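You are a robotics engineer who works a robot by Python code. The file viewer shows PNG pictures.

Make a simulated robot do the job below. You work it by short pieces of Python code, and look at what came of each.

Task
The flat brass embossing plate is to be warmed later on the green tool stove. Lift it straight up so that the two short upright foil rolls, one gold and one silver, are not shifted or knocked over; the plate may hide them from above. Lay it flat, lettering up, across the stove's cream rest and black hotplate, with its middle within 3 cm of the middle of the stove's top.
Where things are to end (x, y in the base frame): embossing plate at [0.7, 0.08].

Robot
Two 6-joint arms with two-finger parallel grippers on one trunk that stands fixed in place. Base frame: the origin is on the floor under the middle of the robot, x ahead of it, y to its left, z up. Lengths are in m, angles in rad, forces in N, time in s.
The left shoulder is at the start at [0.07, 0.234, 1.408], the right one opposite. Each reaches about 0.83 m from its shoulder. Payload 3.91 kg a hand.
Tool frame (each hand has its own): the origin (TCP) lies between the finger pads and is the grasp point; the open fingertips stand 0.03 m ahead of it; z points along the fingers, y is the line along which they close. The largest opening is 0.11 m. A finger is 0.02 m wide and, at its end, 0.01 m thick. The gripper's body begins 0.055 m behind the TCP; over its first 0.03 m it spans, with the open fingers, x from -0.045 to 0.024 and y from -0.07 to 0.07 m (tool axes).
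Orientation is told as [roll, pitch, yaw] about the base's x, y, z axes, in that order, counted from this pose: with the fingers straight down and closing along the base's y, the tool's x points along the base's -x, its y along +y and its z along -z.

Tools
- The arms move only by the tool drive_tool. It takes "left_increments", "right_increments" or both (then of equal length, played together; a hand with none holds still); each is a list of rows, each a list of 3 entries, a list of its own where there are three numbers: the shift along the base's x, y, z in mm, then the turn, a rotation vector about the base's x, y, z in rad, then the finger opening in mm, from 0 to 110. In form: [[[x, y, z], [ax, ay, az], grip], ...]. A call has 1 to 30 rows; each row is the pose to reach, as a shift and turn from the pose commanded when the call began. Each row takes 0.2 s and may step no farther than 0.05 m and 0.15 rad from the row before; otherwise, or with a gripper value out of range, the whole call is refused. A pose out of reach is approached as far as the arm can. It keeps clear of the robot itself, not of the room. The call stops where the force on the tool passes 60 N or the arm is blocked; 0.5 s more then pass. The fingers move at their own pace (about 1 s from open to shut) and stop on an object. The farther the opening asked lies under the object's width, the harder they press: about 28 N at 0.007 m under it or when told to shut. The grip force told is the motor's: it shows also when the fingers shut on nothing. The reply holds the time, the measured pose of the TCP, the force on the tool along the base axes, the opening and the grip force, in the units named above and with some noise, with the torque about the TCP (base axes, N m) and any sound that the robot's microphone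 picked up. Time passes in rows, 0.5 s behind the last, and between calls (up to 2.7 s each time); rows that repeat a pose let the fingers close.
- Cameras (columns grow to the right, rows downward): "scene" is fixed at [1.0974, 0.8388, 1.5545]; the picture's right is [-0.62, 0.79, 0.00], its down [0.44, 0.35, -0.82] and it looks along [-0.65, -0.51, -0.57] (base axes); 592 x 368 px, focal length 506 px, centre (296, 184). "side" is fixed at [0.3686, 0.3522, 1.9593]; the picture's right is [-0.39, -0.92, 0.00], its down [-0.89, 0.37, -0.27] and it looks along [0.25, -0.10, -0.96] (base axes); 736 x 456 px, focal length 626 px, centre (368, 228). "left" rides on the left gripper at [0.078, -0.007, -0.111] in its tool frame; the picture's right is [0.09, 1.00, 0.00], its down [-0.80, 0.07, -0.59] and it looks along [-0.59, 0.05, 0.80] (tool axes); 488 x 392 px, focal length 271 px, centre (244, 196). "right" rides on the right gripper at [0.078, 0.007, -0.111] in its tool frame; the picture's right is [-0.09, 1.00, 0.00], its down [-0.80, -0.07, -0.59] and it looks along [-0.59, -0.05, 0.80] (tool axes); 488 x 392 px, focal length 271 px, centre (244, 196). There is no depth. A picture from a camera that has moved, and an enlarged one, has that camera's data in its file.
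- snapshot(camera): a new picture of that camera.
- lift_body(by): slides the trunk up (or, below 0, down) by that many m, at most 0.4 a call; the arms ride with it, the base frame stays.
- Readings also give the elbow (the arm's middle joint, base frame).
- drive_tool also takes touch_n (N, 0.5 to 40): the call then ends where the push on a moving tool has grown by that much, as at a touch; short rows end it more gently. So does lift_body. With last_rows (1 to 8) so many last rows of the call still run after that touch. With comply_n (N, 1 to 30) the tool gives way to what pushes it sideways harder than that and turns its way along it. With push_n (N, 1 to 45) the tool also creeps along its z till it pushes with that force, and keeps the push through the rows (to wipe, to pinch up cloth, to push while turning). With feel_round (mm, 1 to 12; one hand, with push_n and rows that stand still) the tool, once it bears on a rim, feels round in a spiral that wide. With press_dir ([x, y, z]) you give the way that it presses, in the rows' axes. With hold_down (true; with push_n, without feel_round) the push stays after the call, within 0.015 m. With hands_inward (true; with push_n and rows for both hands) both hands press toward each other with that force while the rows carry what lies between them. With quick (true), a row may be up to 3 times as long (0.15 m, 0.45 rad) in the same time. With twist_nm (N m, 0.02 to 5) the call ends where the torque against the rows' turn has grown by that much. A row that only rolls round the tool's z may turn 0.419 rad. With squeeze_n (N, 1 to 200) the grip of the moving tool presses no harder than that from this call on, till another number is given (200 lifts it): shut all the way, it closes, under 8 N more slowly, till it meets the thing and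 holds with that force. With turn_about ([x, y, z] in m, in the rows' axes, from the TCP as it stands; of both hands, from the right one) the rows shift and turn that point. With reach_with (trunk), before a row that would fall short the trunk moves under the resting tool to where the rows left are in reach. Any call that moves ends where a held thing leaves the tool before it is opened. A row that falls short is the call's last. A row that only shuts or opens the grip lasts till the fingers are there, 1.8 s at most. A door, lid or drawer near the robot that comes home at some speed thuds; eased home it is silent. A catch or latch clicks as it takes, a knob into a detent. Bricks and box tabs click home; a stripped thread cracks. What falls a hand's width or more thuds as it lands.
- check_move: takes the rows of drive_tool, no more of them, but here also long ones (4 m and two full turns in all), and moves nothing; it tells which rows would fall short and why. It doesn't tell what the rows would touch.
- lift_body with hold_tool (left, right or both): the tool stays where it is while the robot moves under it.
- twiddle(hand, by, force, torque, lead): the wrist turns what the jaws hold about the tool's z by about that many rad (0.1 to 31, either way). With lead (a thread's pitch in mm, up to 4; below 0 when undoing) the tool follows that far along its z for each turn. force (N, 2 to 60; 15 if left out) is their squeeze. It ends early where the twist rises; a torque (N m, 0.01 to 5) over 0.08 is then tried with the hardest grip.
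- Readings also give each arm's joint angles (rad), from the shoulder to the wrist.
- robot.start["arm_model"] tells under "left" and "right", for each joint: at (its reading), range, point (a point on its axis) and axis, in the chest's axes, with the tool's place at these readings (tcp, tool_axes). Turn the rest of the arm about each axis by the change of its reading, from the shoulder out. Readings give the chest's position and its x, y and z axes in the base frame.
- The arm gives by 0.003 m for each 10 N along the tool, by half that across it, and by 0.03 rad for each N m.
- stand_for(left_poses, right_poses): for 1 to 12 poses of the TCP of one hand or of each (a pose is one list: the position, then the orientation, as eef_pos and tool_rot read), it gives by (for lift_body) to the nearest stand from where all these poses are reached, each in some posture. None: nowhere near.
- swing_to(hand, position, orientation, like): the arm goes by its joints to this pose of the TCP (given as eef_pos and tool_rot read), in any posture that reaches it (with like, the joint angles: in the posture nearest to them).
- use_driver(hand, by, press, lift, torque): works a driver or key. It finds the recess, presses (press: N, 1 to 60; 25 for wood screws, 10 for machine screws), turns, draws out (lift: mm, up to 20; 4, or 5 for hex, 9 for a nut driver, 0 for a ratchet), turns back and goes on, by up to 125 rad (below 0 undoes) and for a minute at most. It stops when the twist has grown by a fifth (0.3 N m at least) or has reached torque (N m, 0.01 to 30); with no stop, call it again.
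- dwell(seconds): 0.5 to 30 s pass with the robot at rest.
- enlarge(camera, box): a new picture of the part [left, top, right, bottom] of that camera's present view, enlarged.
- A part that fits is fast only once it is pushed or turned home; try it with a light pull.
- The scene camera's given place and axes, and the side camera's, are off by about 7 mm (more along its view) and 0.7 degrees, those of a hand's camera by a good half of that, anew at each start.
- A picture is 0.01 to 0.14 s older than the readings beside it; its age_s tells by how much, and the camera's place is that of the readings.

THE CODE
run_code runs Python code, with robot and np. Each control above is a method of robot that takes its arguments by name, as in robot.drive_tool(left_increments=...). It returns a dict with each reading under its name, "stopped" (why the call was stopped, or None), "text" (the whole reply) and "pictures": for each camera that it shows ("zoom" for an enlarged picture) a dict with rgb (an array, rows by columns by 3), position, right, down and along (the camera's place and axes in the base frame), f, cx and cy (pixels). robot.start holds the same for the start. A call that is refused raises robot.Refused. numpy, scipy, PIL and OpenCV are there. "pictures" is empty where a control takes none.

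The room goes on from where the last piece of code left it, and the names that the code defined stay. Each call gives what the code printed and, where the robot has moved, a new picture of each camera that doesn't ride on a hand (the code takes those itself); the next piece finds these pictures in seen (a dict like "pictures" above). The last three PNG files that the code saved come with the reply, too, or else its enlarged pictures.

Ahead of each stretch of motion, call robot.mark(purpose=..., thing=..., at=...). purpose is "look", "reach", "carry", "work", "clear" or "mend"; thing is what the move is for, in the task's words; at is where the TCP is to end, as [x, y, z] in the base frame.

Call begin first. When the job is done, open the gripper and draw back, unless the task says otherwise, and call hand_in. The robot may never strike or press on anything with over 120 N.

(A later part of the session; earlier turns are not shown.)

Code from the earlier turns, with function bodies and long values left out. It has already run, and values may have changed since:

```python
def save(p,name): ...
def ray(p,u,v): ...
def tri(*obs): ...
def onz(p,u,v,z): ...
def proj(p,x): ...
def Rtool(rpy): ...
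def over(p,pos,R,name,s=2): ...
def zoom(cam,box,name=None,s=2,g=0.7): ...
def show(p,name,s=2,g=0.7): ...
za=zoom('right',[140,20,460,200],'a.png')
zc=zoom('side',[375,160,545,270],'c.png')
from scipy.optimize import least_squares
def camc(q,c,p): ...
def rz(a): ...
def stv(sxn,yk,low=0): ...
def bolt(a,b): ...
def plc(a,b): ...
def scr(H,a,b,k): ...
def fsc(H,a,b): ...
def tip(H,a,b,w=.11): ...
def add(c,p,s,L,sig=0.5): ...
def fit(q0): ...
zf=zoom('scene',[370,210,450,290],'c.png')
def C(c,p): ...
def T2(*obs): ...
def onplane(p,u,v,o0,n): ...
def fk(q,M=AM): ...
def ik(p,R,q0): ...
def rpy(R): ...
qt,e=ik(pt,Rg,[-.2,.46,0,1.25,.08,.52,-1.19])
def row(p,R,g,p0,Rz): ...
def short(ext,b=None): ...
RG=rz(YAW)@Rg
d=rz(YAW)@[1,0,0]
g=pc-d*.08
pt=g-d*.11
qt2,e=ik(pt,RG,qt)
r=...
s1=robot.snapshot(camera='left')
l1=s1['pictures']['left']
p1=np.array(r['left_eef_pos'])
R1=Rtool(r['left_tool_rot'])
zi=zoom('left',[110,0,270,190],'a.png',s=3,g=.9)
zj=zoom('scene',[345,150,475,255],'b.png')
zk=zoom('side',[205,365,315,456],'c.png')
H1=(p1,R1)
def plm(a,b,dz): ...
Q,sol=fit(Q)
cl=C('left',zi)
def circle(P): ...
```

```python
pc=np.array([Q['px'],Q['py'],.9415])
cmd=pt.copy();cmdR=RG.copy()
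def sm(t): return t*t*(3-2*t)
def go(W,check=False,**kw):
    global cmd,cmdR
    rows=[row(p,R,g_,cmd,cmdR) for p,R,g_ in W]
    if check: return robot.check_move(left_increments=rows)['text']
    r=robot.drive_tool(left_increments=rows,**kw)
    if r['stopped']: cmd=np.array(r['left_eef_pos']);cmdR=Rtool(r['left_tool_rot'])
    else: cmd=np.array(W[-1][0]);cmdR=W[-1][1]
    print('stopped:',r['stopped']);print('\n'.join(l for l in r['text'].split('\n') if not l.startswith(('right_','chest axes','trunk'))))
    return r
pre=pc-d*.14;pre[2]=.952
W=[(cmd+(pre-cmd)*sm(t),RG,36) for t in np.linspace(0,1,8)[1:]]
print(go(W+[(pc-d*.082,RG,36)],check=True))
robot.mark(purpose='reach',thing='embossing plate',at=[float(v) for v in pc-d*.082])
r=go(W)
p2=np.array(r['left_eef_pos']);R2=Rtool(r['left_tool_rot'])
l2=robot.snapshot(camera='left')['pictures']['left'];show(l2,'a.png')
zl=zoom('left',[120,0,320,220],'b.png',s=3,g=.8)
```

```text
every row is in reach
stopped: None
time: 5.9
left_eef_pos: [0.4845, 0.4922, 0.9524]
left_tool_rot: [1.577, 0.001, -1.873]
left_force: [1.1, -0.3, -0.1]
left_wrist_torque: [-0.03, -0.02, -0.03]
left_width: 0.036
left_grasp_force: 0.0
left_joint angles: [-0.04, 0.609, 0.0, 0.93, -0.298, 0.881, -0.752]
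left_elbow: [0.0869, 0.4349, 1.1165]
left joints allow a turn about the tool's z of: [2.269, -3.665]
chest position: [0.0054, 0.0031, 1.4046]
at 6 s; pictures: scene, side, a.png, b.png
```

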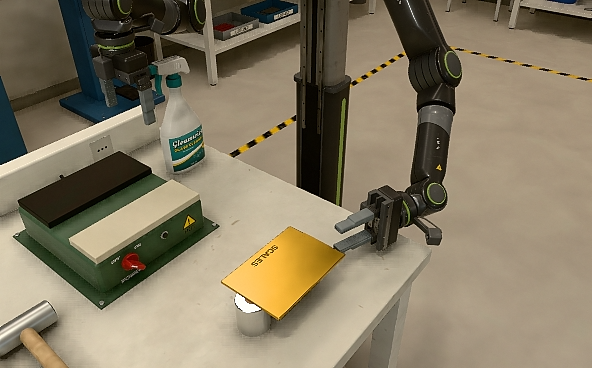

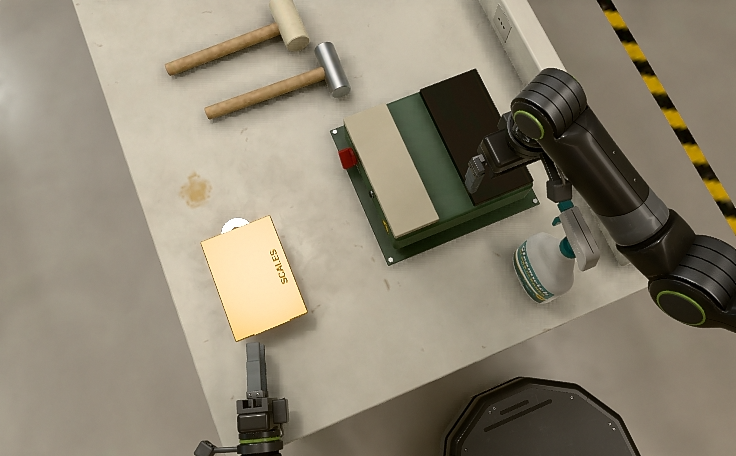

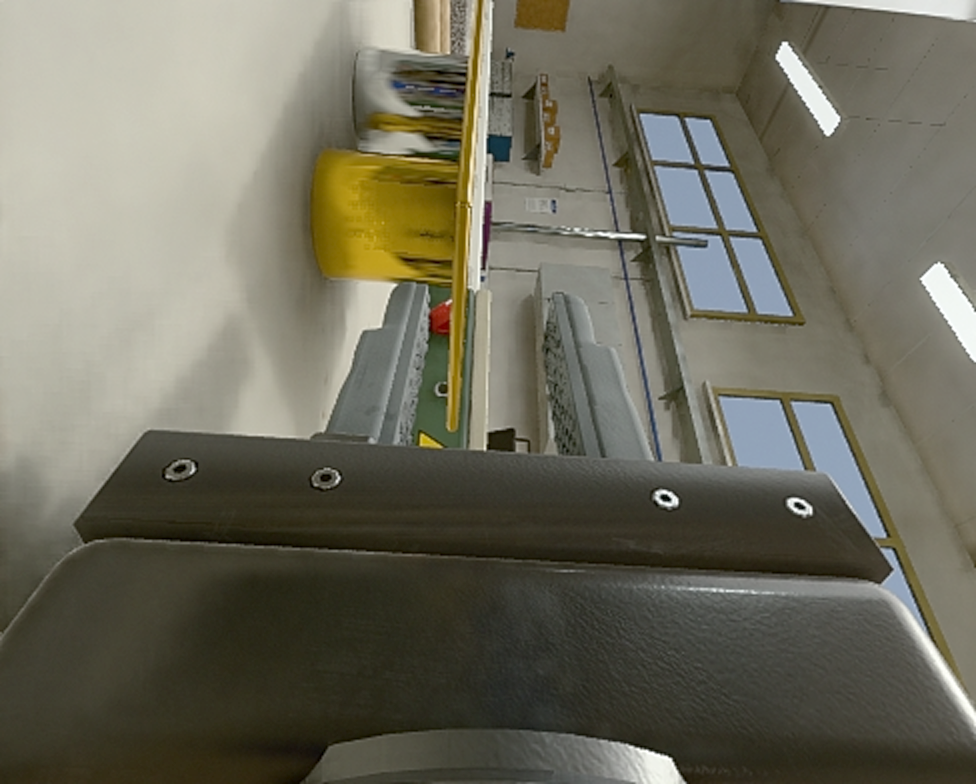

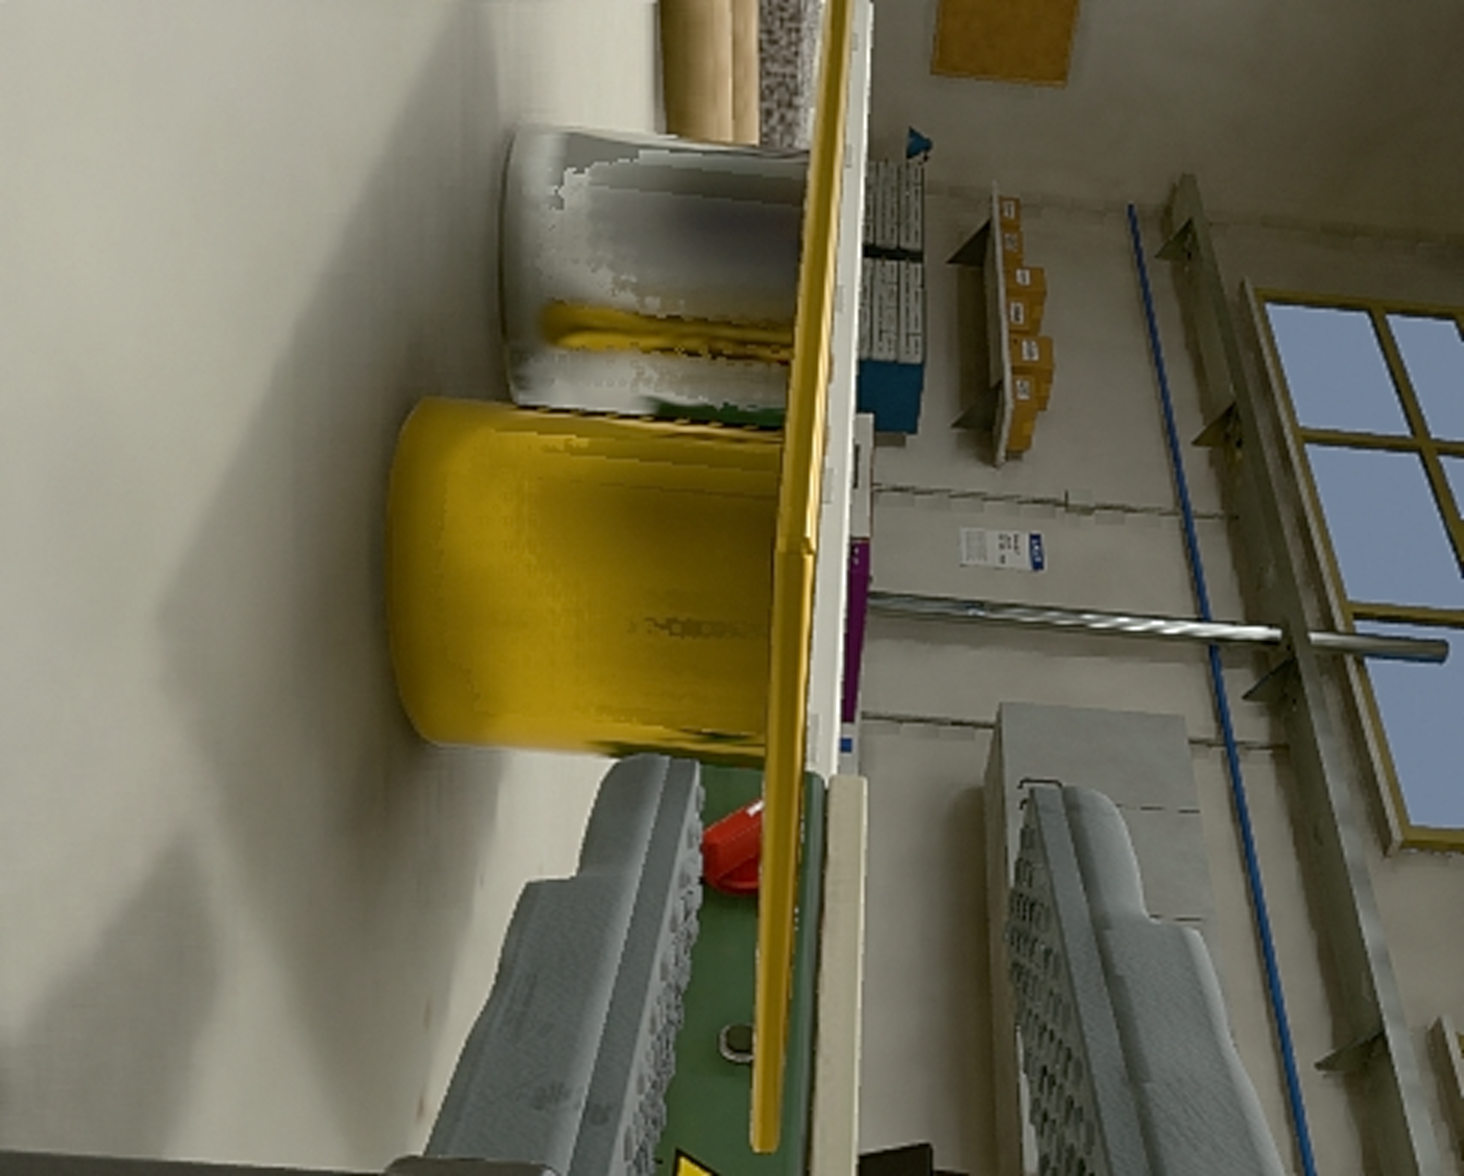

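```python
cl2=C('left',zl)
print('corner z',[onplane(cl2,u/3,v/3,plc(-1,b)(Q),d) for u,v,b in [(776,549,1),(814,549,1),(751,1146,-1),(779,1146,-1)]])
print('finger',[R2.T@(onplane(cl2,u/3,v/3,p2+R2@[.01,0,0],R2[:,0])-p2) for u,v in [(699,761),(1029,788),(600,775),(577,876),(527,882),(427,1155),(1125,815),(1148,918),(1198,930)]])
print('rest',[onplane(cl2,u/3,v/3,stv(1,'c1')(Q),np.array([0,1,0])) for u,v in [(830,780),(866,780),(811,1165),(858,1165)]])
def tang(L):
    def res(x):
        o=[]
        for c,u,v in L:
            a,b=ray(c,u/3,v/3);b=b[:2]/np.linalg.norm(b[:2]);w=x[:2]-a[:2];o.append(abs(w[0]*b[1]-w[1]*b[0])-x[2])
        return o
    s=least_squares(res,[.6,.449,.027]);return s.x,s.fun
print('gold',tang([(cl,560,372),(cl,560,721),(cl2,600,412),(cl2,600,753)]))
for z in (.879,.880):
    print(z,circle([onz(cl2,u/3,v/3,z) for u,v in [(424,397),(400,435),(389,500),(385,570),(390,650),(405,712),(425,740)]]))
```

```text
corner z [array([0.5297, 0.5114, 0.9398]), array([0.5298, 0.5117, 0.9439]), array([0.53  , 0.3893, 0.9397]), array([0.5301, 0.3897, 0.9446])]
finger [array([ 0.01  , -0.02  ,  0.0296]), array([0.01  , 0.0173, 0.0293]), array([ 0.01  , -0.0302,  0.0243]), array([ 0.01  , -0.0293,  0.0027]), array([ 0.01  , -0.0338,  0.0009]), array([ 0.01  , -0.0338, -0.0387]), array([0.01  , 0.0276, 0.0246]), array([0.01  , 0.0267, 0.0028]), array([0.01  , 0.0314, 0.0013])]
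rest [array([0.8122, 0.2082, 0.9559]), array([0.8137, 0.2082, 0.9701]), array([0.6363, 0.2082, 0.9557]), array([0.6374, 0.2082, 0.9708])]
gold (array([0.6158, 0.4389, 0.0293]), array([-0.0001, -0.0001,  0.0001,  0.0001]))
0.879 [0.6038 0.4477 0.0278]
0.88 [0.6006 0.4502 0.0273]
at 6 s; pictures: none, as the robot has not moved
```

```python
G=pc-d*.081;G[2]=.943
W=[]
for t in np.linspace(0,1,11)[1:]:
    p=cmd+(G-cmd)*t;p[2]=cmd[2]+(G[2]-cmd[2])*min(1,t/.4);W.append((p,RG,36 if t<.5 else 20))
r=go(W,touch_n=4)
p3=np.array(r['left_eef_pos']);R3=Rtool(r['left_tool_rot'])
zm=zoom('left',[140,40,320,240],'b.png',s=3,g=.8)
zn=zoom('scene',[215,180,415,345],'a.png')
```

```text
stopped: None
time: 8.8
left_eef_pos: [0.5418, 0.4744, 0.9426]
left_tool_rot: [1.575, -0.001, -1.873]
left_force: [-0.1, 0.2, -0.5]
left_wrist_torque: [0.01, 0.03, -0.01]
left_width: 0.0199
left_grasp_force: 0.0
left_joint angles: [0.133, 0.55, 0.0, 0.75, -0.375, 0.899, -0.754]
left_elbow: [0.1469, 0.4182, 1.1134]
left joints allow a turn about the tool's z of: [2.269, -3.665]
chest position: [0.0057, 0.003, 1.4046]
at 9 s; pictures: scene, side, b.png, a.png
```

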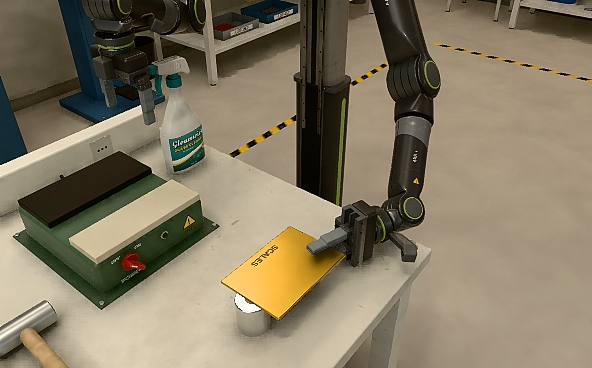

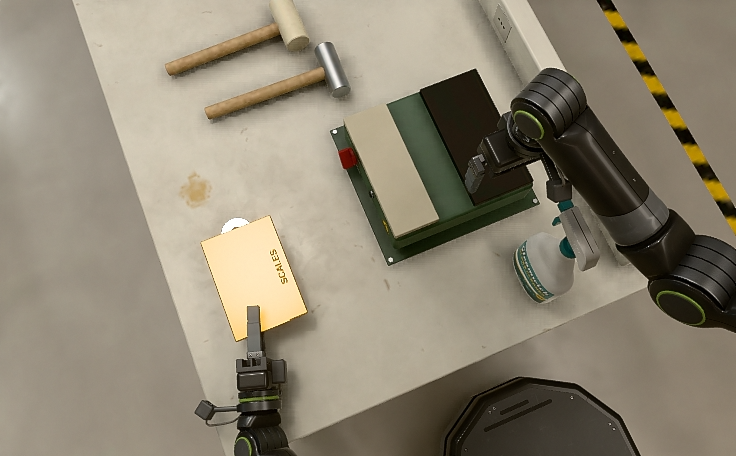

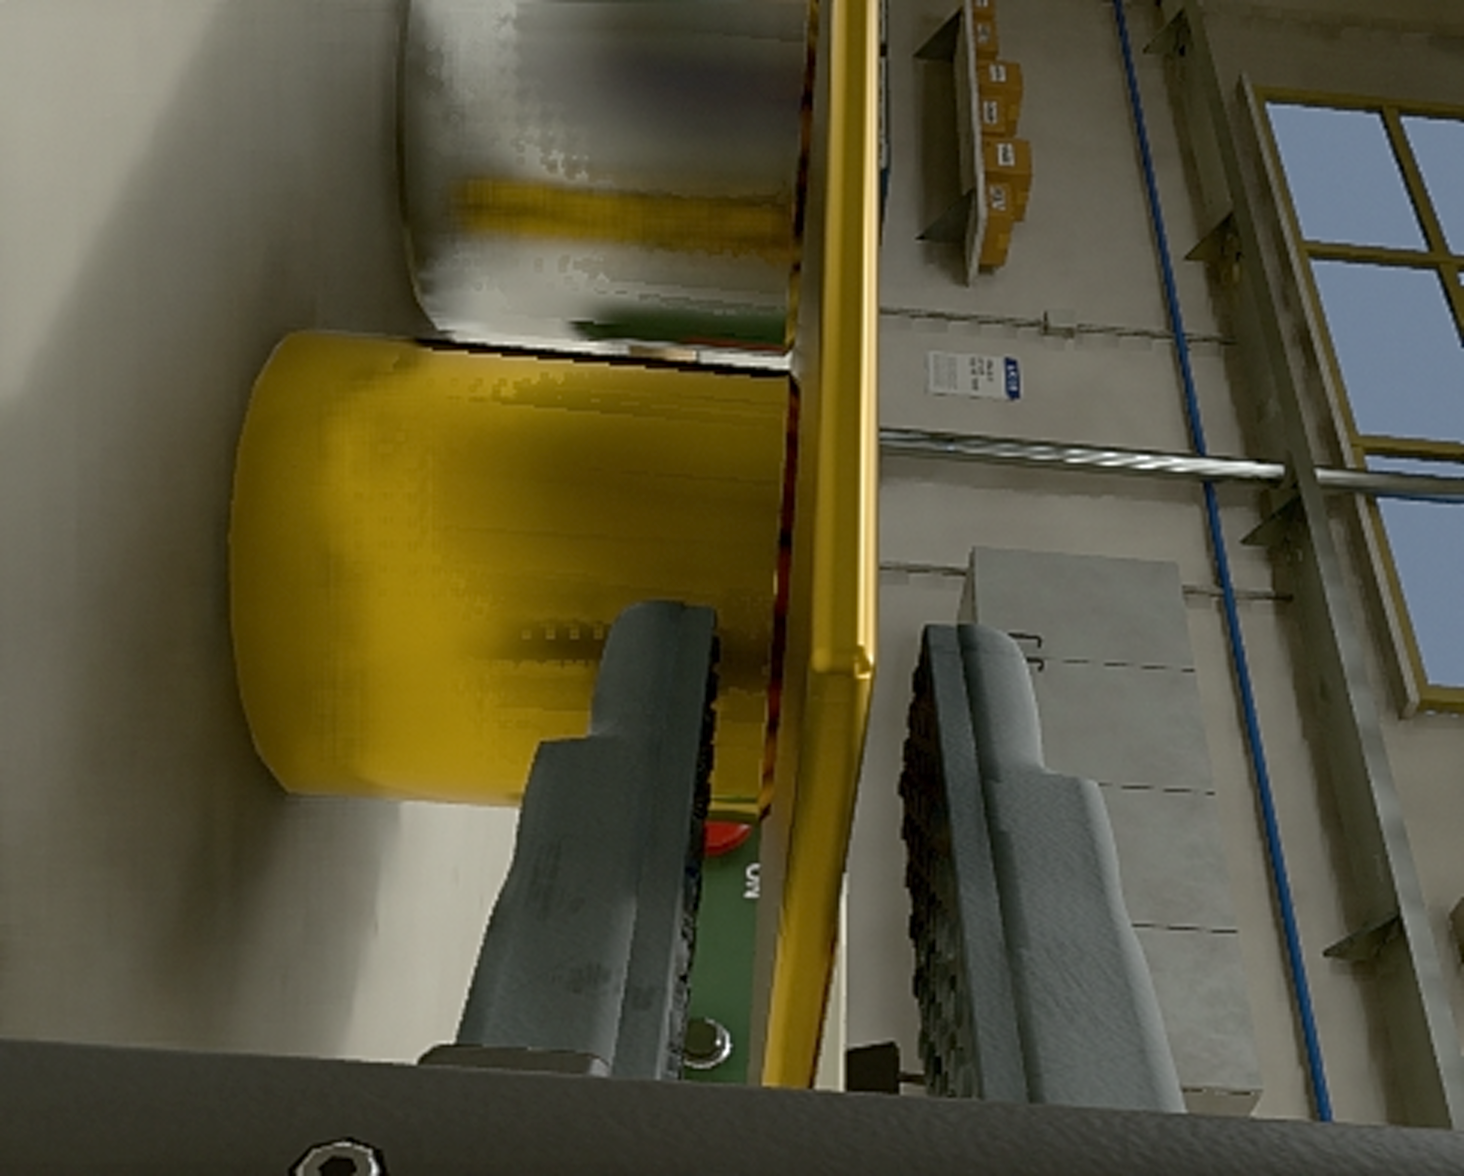

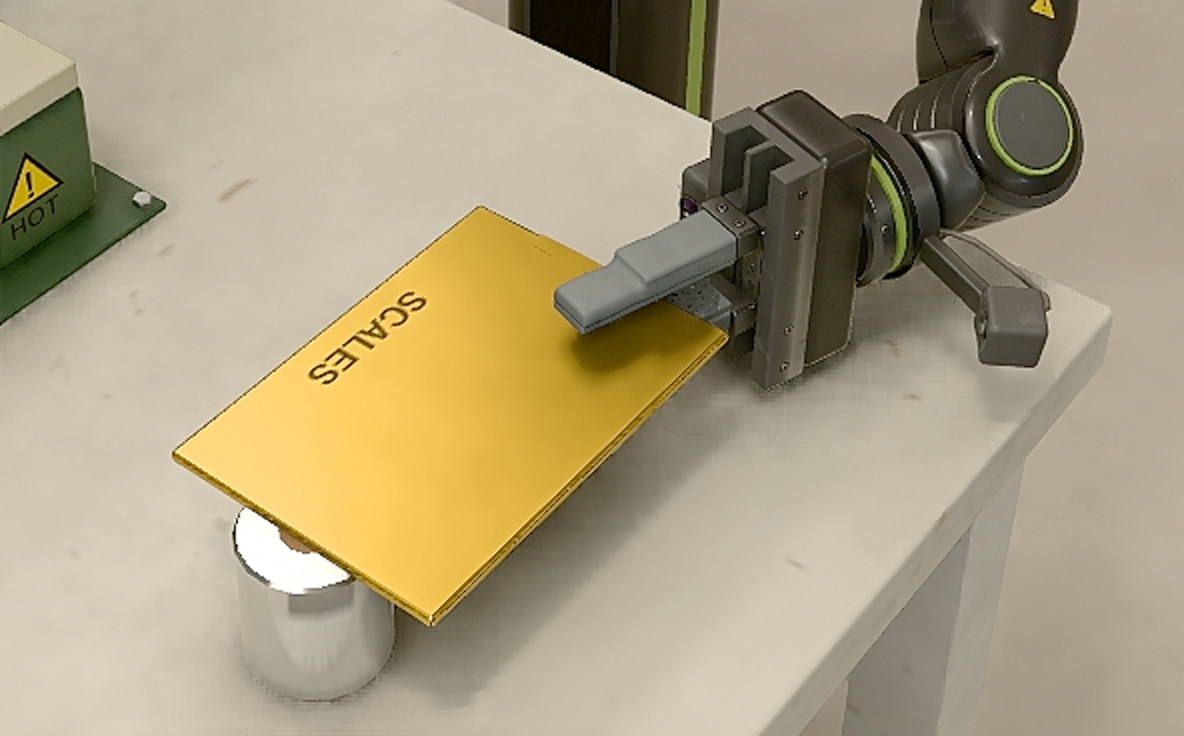

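```python
r=go([(G,RG,0)])
zo=zoom('left',[140,40,320,240],'b.png',s=2,g=.8)
```

```text
stopped: None
time: 9.7
left_eef_pos: [0.5414, 0.4745, 0.9422]
left_tool_rot: [1.569, -0.003, -1.872]
left_force: [0.4, 0.1, 0.6]
left_mean force: [-0.23, -0.22, -0.31]
left_wrist_torque: [0.05, -0.01, 0.02]
left_width: 0.005
left_grasp_force: 28.1
left_joint angles: [0.129, 0.552, 0.0, 0.757, -0.379, 0.892, -0.752]
left_elbow: [0.1431, 0.4188, 1.1119]
left joints allow a turn about the tool's z of: [2.269, -3.665]
chest position: [0.0059, 0.0032, 1.4046]
at 10 s; pictures: scene, side, b.png
```

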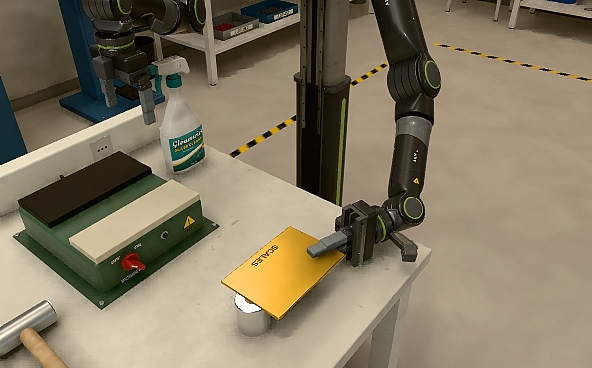

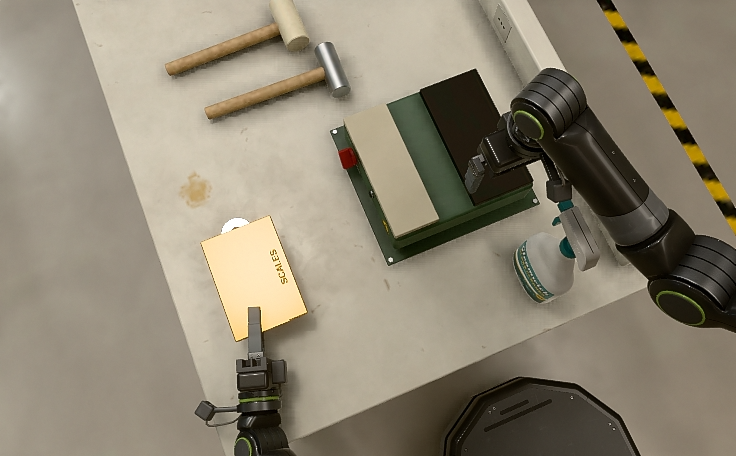

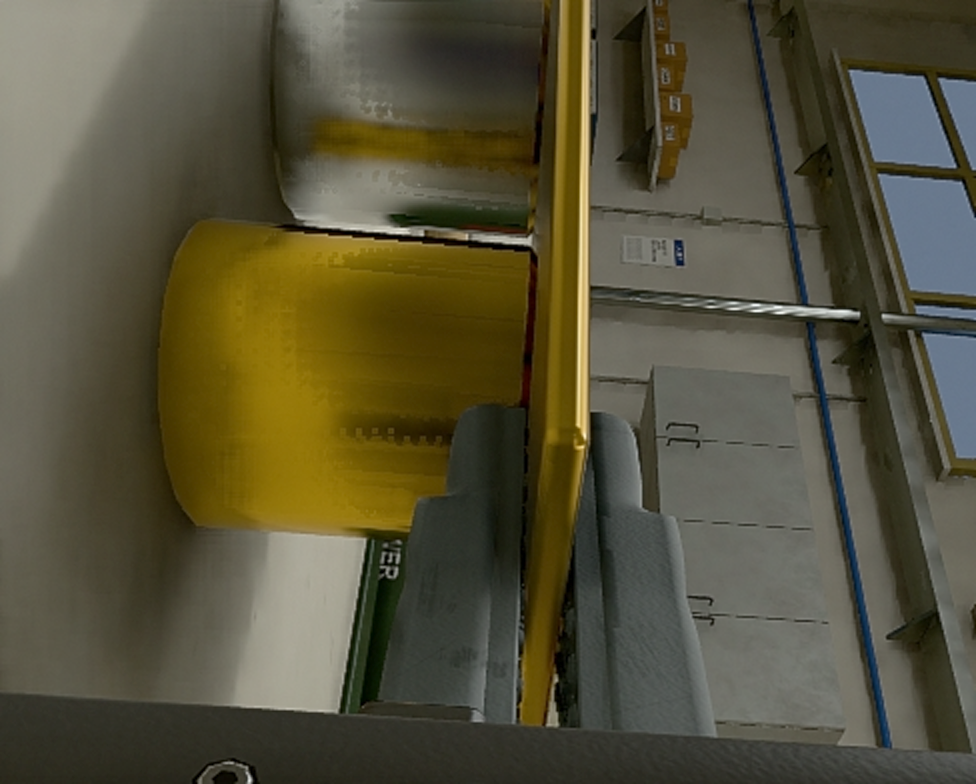

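```python
pG=np.array(r['left_eef_pos']);RGm=Rtool(r['left_tool_rot'])
U=G+[0,0,.067]
robot.mark(purpose='carry',thing='embossing plate',at=[float(v) for v in U])
r=go([(G+(U-G)*sm(t),RG,0) for t in np.linspace(0,1,11)[1:]])
zp=zoom('left',[140,40,320,240],'b.png',s=2,g=.8)
zq=zoom('scene',[200,150,420,345],'a.png')
zr=zoom('side',[170,190,330,400],'c.png')
```

```text
stopped: None
time: 12.5
left_eef_pos: [0.5406, 0.4732, 1.0121]
left_tool_rot: [1.566, 0.001, -1.87]
left_force: [0.0, 0.4, -9.6]
left_wrist_torque: [0.21, 0.71, 0.01]
left_width: 0.005
left_grasp_force: 27.7
left_joint angles: [-0.01, 0.646, 0.0, 1.161, -0.396, 0.641, -0.585]
left_elbow: [0.0961, 0.4432, 1.1261]
left joints allow a turn about the tool's z of: [2.443, -3.491]
chest position: [0.0073, 0.0044, 1.4041]
at 13 s; pictures: scene, side, b.png, a.png, c.png
```

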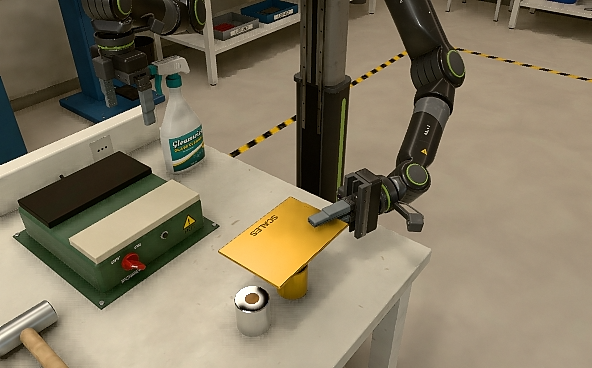

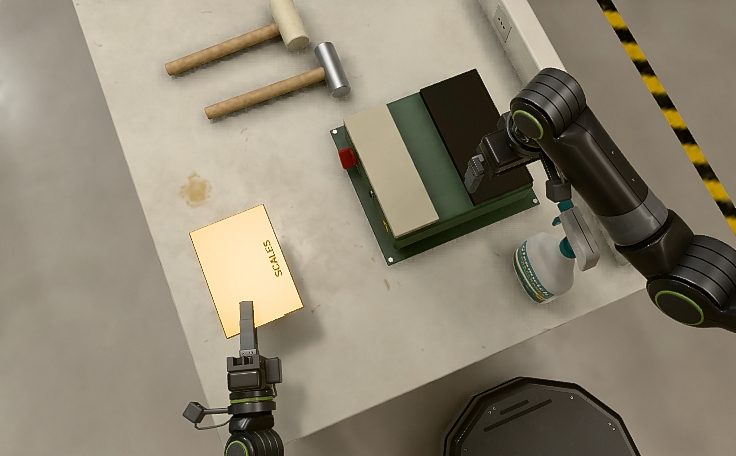

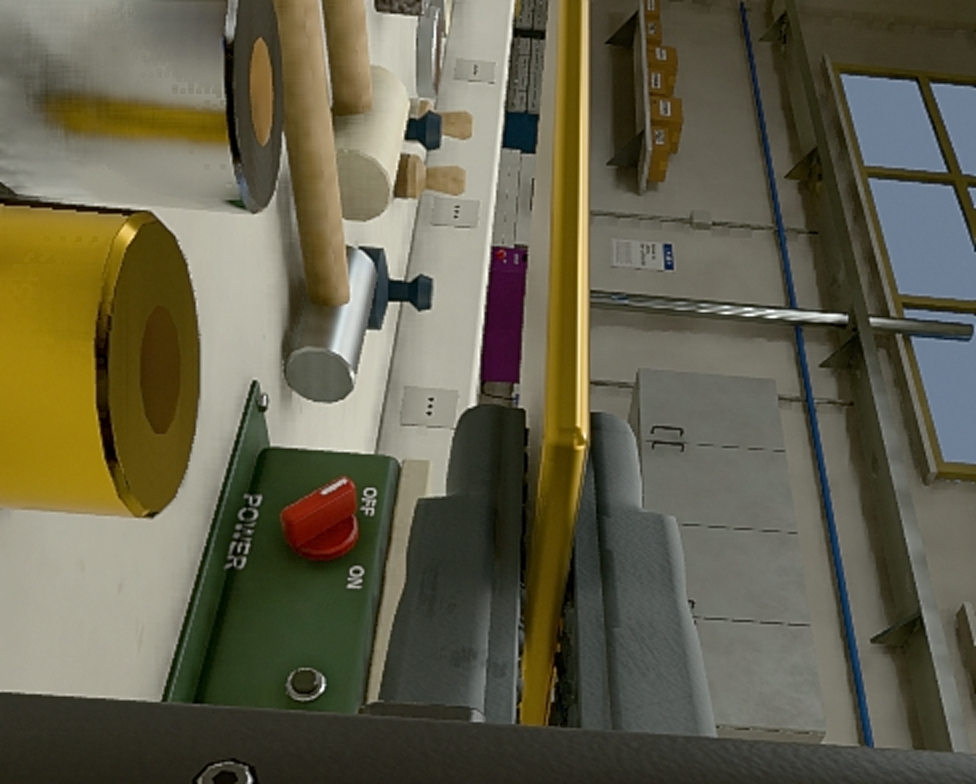

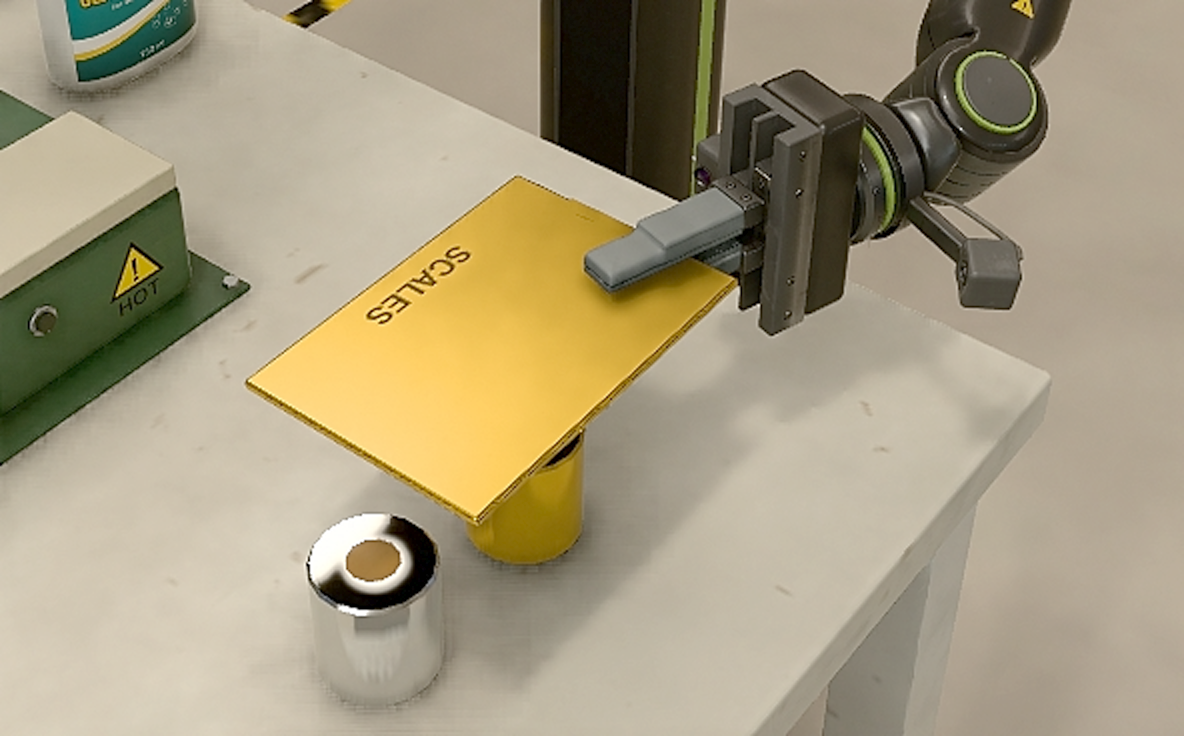

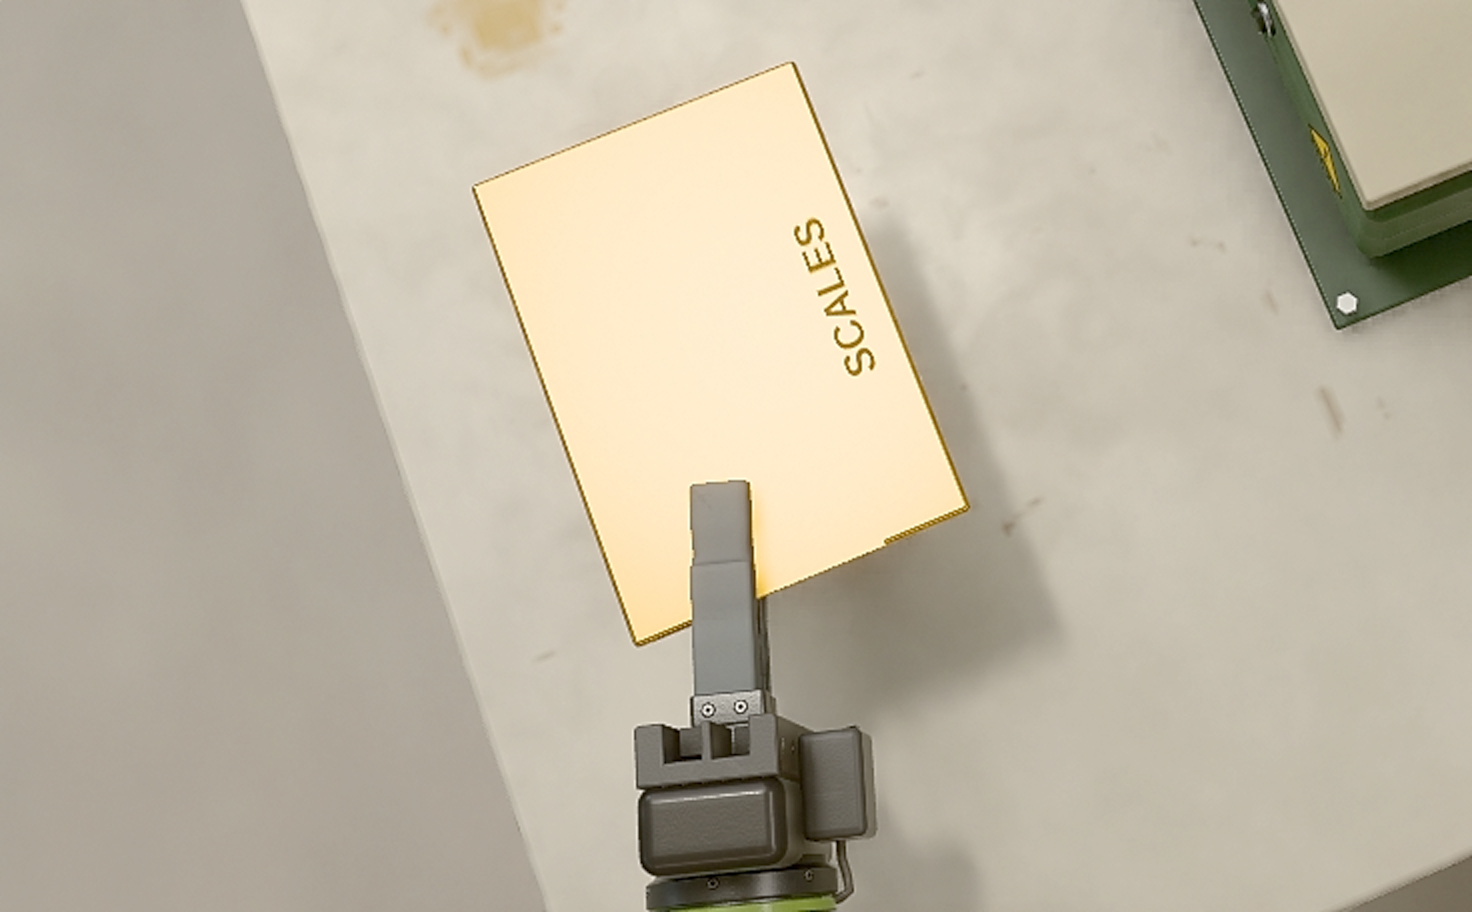

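```python
print('body foot',[onz(C('side',zc),u/2,v/2,.8825) for u,v in [(240,734),(700,546),(1255,319)]],[onz(C('right',za),u/2,v/2,.8825) for u,v in [(130,252),(775,192)]])
offp=np.array([Q['px'],Q['py'],0])-np.r_[pG[:2],0];print(offp)
E=np.array([.571,.117,.970])
W=[(p,RG,0) for p in ([.55,.35,1.01],[.56,.2,1.005],E+[0,0,.025],E,[.523,.113,.975],[.579,.100,.975],[.53,.125,1.0],[.49,.2,1.03])]
print(go(W,check=True))
q=np.array(r['left_joint angles'])
for t in np.linspace(0,1,9):
    q,e=ik(U+(E+[0,0,.03]-U)*t,RG,q);print(q.round(2))
for p,_,_ in W[3:]:
    q,e=ik(np.array(p),RG,q);print(p,q.round(2))
```

```text
body foot [array([0.5814, 0.1978, 0.8825]), array([0.5813, 0.0895, 0.8825]), array([ 0.5813, -0.0441,  0.8825])] [array([ 0.5811, -0.0421,  0.8825]), array([0.5813, 0.2041, 0.8825])]
[ 0.0771 -0.0252  0.    ]
every row is in reach
[ 0.02  0.64  0.    1.11 -0.41  0.67 -0.59]
[-0.01  0.56  0.    1.23 -0.48  0.57 -0.57]
[-0.02  0.48  0.    1.32 -0.59  0.48 -0.54]
[-0.02  0.39  0.    1.39 -0.72  0.42 -0.49]
[-0.02  0.28  0.    1.43 -0.88  0.38 -0.43]
[-0.02  0.18  0.    1.46 -1.03  0.35 -0.38]
[-0.01  0.07  0.    1.47 -1.16  0.33 -0.36]
[ 0.   -0.04  0.    1.45 -1.24  0.32 -0.39]
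[ 0.02 -0.15  0.    1.42 -1.27  0.3  -0.47]
[0.571 0.117 0.97 ] [ 0.04 -0.13  0.    1.29 -0.96  0.35 -0.78]
[0.523, 0.113, 0.975] [-0.11 -0.18  0.    1.44 -1.12  0.38 -0.67]
[0.579, 0.1, 0.975] [ 0.06 -0.16  0.    1.27 -0.97  0.33 -0.8 ]
[0.53, 0.125, 1.0] [-0.11 -0.16  0.    1.54 -1.34  0.35 -0.41]
[0.49, 0.2, 1.03] [-0.22  0.02  0.    1.76 -1.46  0.35 -0.09]
at 13 s; pictures: scene, side
```

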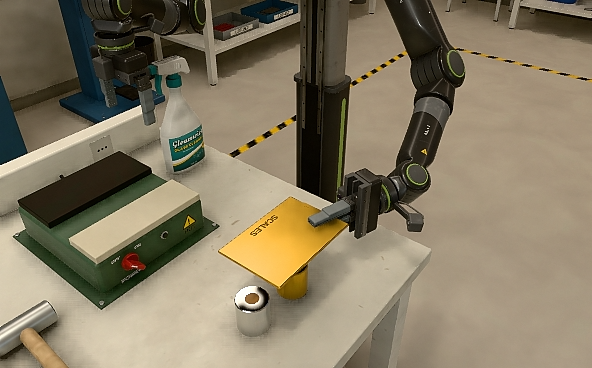

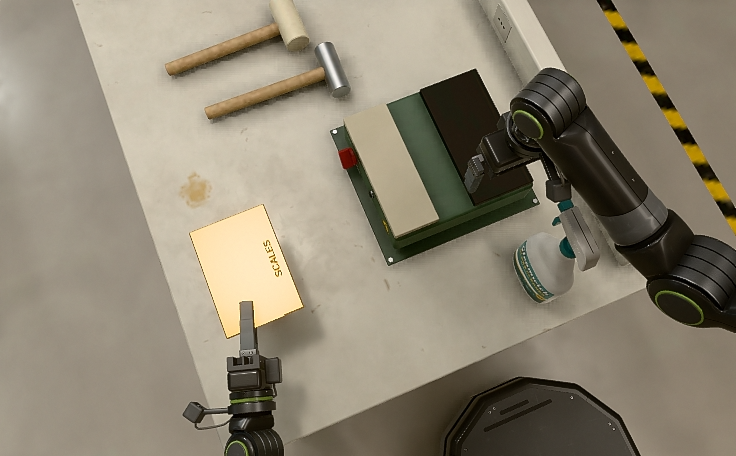

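```python
E=np.array([.572,.116,.970]);O=E+[0,0,.016]
robot.mark(purpose='carry',thing='embossing plate',at=[float(v) for v in E])
W=[]
for t in np.linspace(0,1,19)[1:]:
    p=U+(O-U)*sm(t);p[2]=U[2]+(O[2]-U[2])*sm(max(0,(t-.6)/.4));W.append((p,RG,0))
r=go(W)
p4=np.array(r['left_eef_pos']);R4=Rtool(r['left_tool_rot'])
zs_=zoom('left',[140,40,320,240],'b.png',s=3,g=.7)
zt=zoom('scene',[0,120,260,320],'a.png')
zu=zoom('side',[320,90,580,380],'c.png')
```

```text
stopped: None
time: 17.2
left_eef_pos: [0.5715, 0.1174, 0.9861]
left_tool_rot: [1.573, -0.003, -1.873]
left_force: [0.3, -0.3, -9.6]
left_wrist_torque: [0.2, 0.72, 0.02]
left_width: 0.005
left_grasp_force: 27.8
left_joint angles: [0.01, -0.145, 0.0, 1.381, -1.134, 0.328, -0.607]
left_elbow: [0.1041, 0.1847, 1.0598]
left joints allow a turn about the tool's z of: [2.443, -3.491]
chest position: [0.0075, 0.0015, 1.4041]
at 17 s; pictures: scene, side, b.png, a.png, c.png
```

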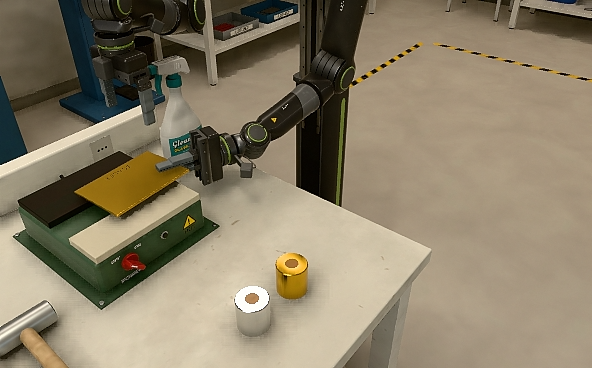

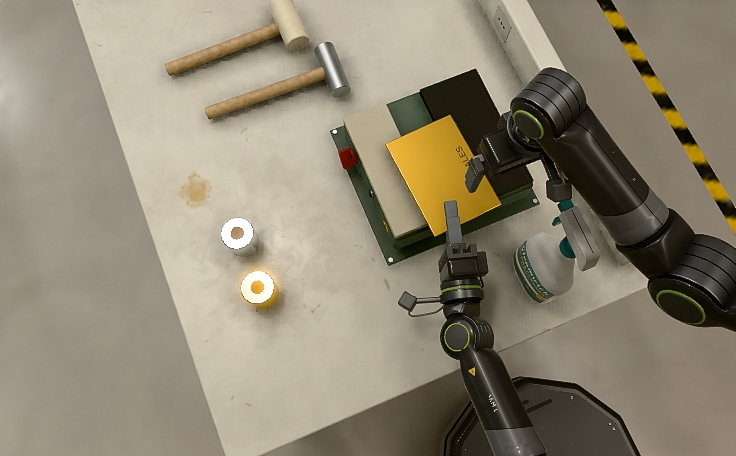

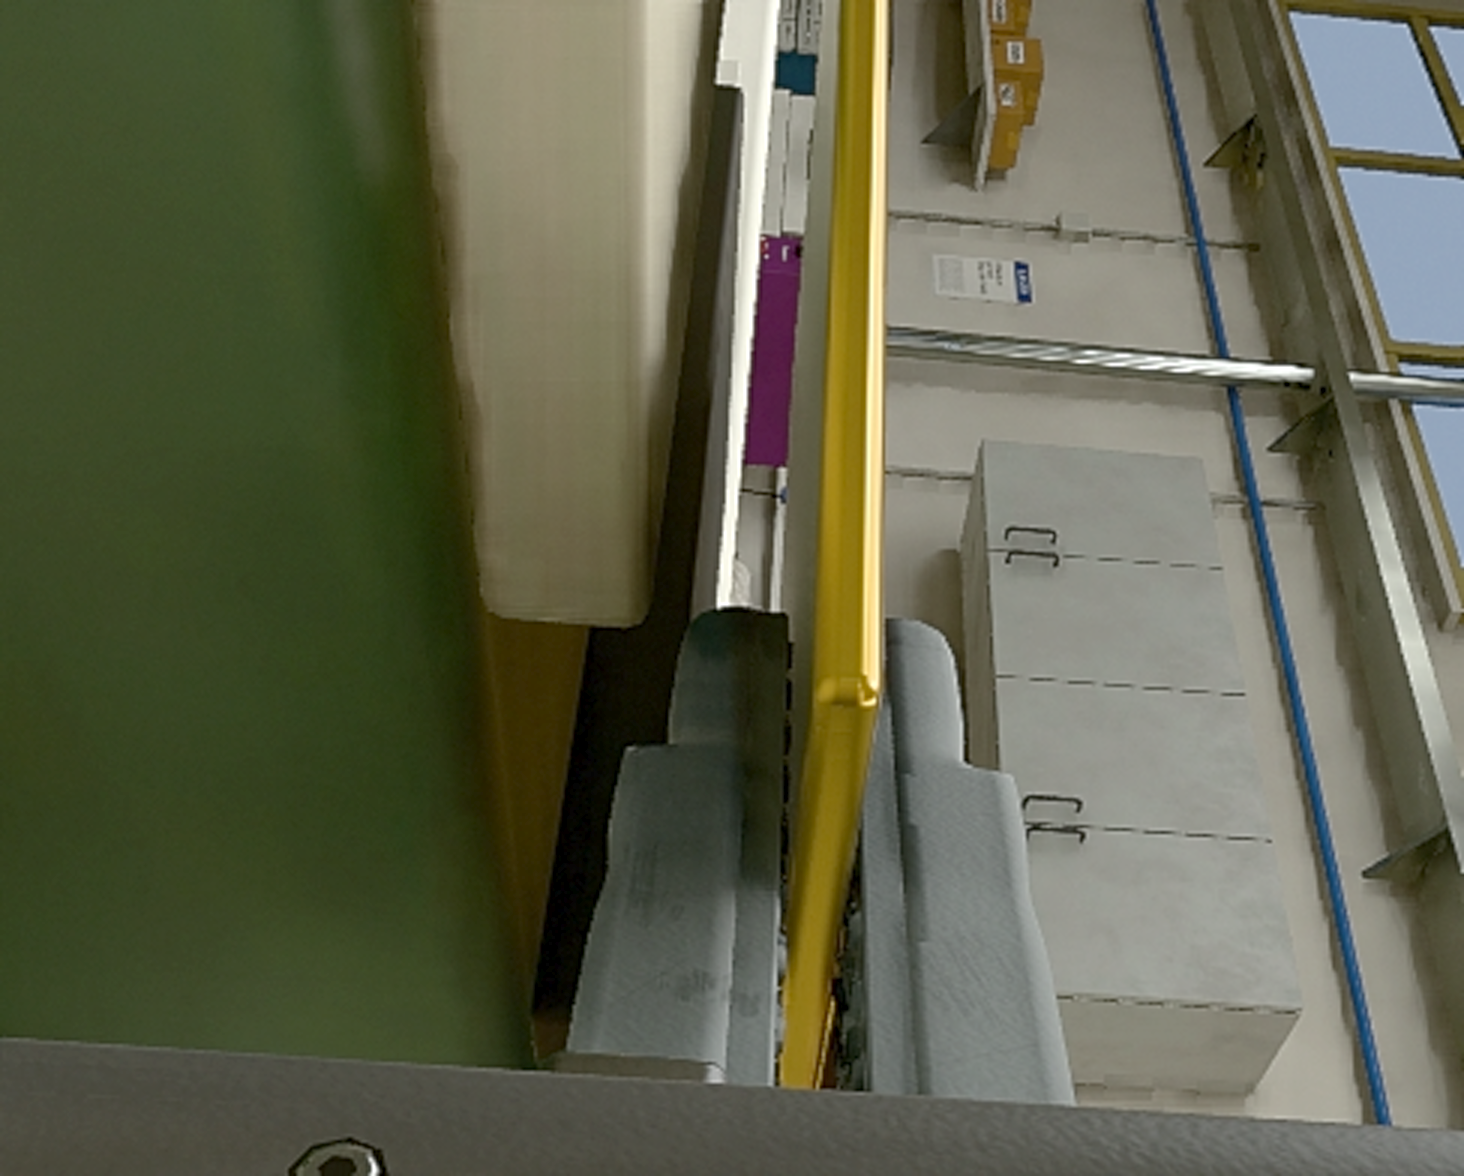

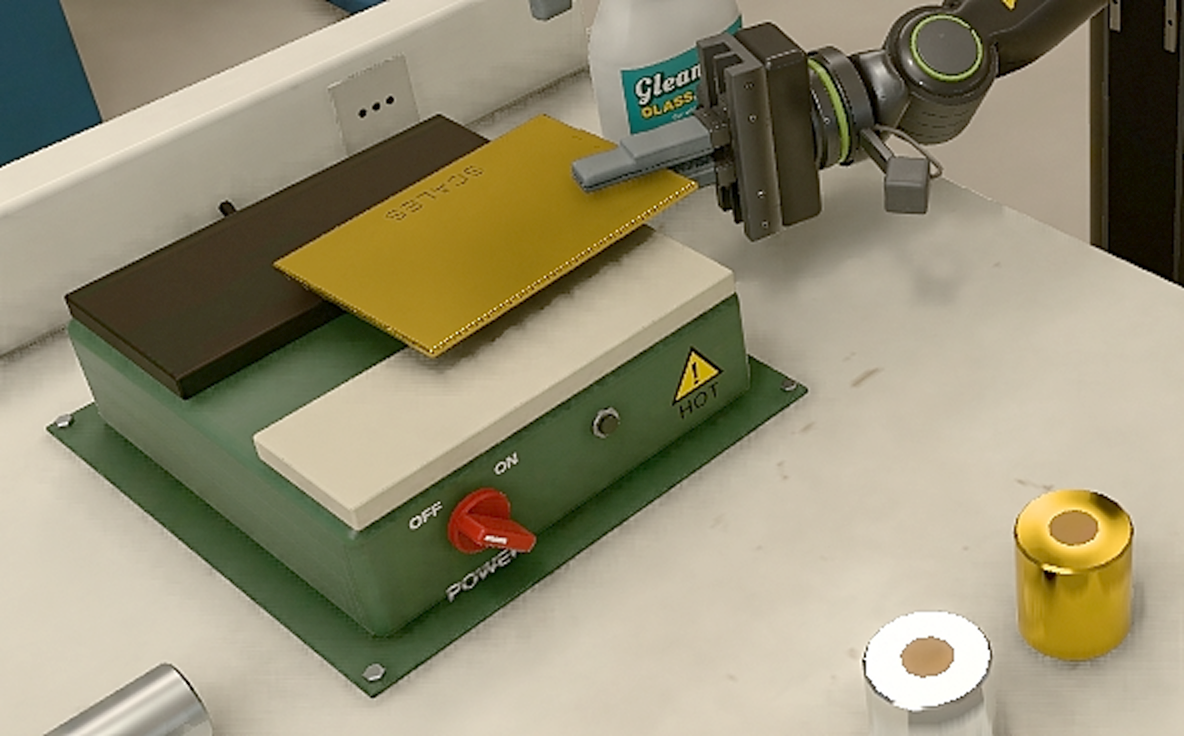

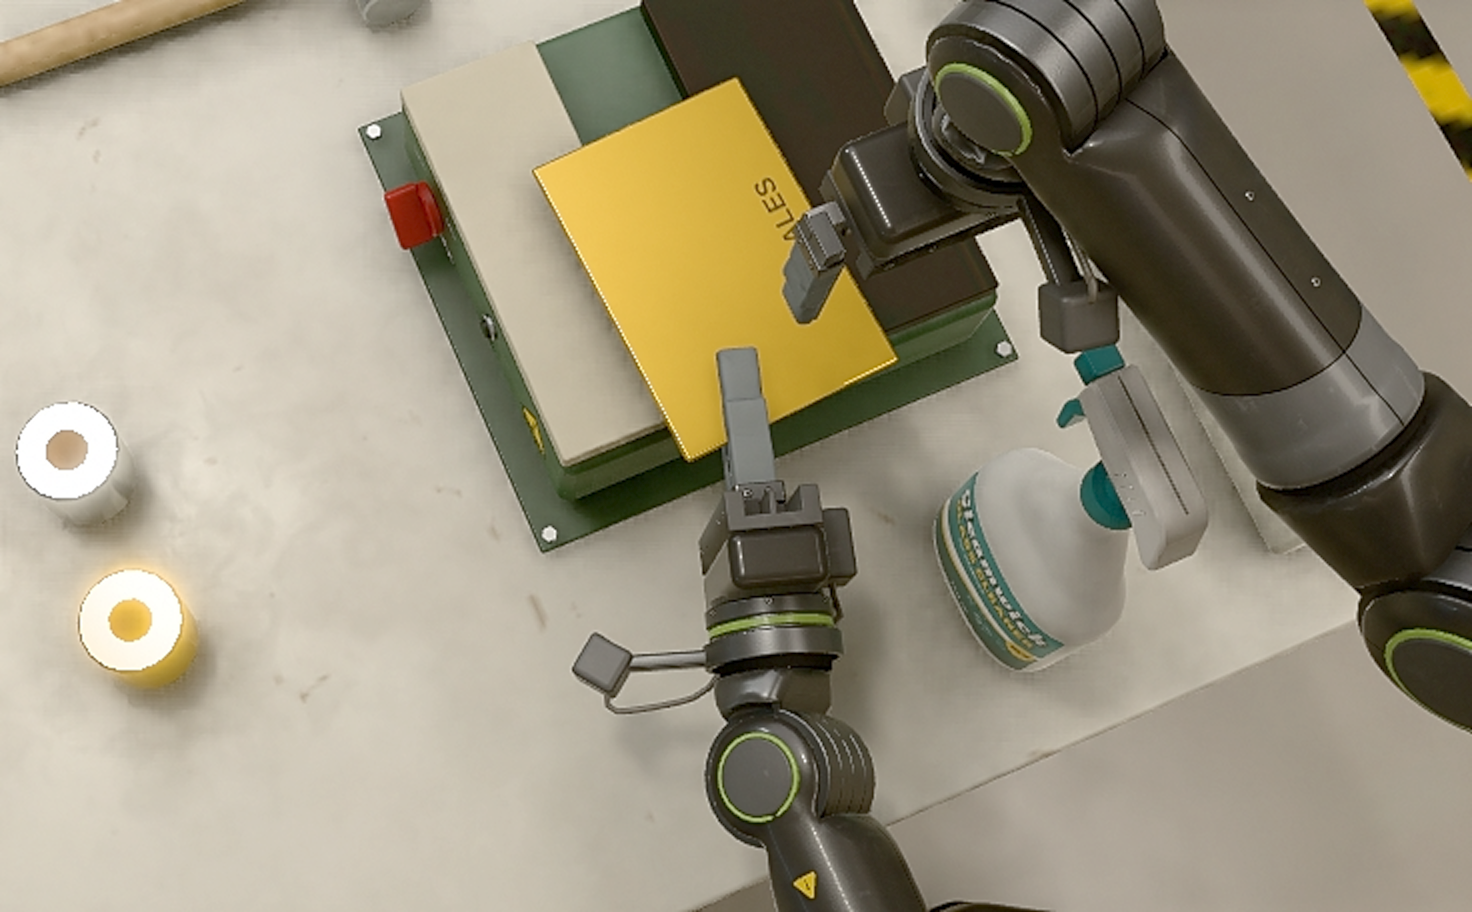

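```python
c4=C('left',zs_)
print('cream end',[onplane(c4,u/3,v/3,np.array([.5855,0,0]),np.array([1,0,0])) for u,v in [(481,590),(650,600),(560,622),(425,50),(645,50),(450,320),(647,320)]])
print('finger',[onplane(c4,u/3,v/3,p4+R4@[.01,0,0],R4[:,0]) for u,v in [(787,614),(680,650),(668,740),(625,747)]])
print('plate corner',[onplane(c4,u/3,v/3,p4+offp+[0,.0615,0],np.array([0,1,0])) for u,v in [(815,690),(879,690),(838,10),(888,10)]])
for a,b in [((275,265),(736,78)),((433,354),(534,171)),((697,184),(689,461)),((545,115),(898,360))]:
    print(T2(('scene',zt,2,*a),('side',zu,2,*b)))
print('gold',T2(('scene',zt,2,1074,527),('side',zu,2,130,620)),'silver',T2(('scene',zt,2,927,657),('side',zu,2,67,450)))
```

```text
cream end [array([0.5855, 0.1351, 0.9545]), array([0.5855, 0.1355, 0.969 ]), array([0.5855, 0.132 , 0.9611]), array([0.5855, 0.1805, 0.9548]), array([0.5855, 0.1818, 0.9686]), array([0.5855, 0.1613, 0.9544]), array([0.5855, 0.1627, 0.9687])]
finger [array([0.6039, 0.1177, 0.9814]), array([0.5947, 0.1206, 0.9711]), array([0.5784, 0.1257, 0.9712]), array([0.5767, 0.1262, 0.9676])]
plate corner [array([0.5587, 0.1537, 0.9824]), array([0.5592, 0.1537, 0.9867]), array([0.6553, 0.1537, 0.9823]), array([0.6564, 0.1537, 0.9875])]
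(array([0.7422, 0.041 , 0.9855]), [0.0002, 0.0002])
(array([0.7351, 0.163 , 0.9839]), [0.0003, 0.0003])
(array([0.557 , 0.1525, 0.9848]), [0.0, 0.0])
(array([0.5638, 0.0306, 0.9857]), [0.0007, 0.0007])
gold (array([0.6004, 0.4496, 0.9398]), [0.0, 0.0]) silver (array([0.7007, 0.4492, 0.939 ]), [0.0002, 0.0002])
at 17 s; pictures: none, as the robot has not moved
```

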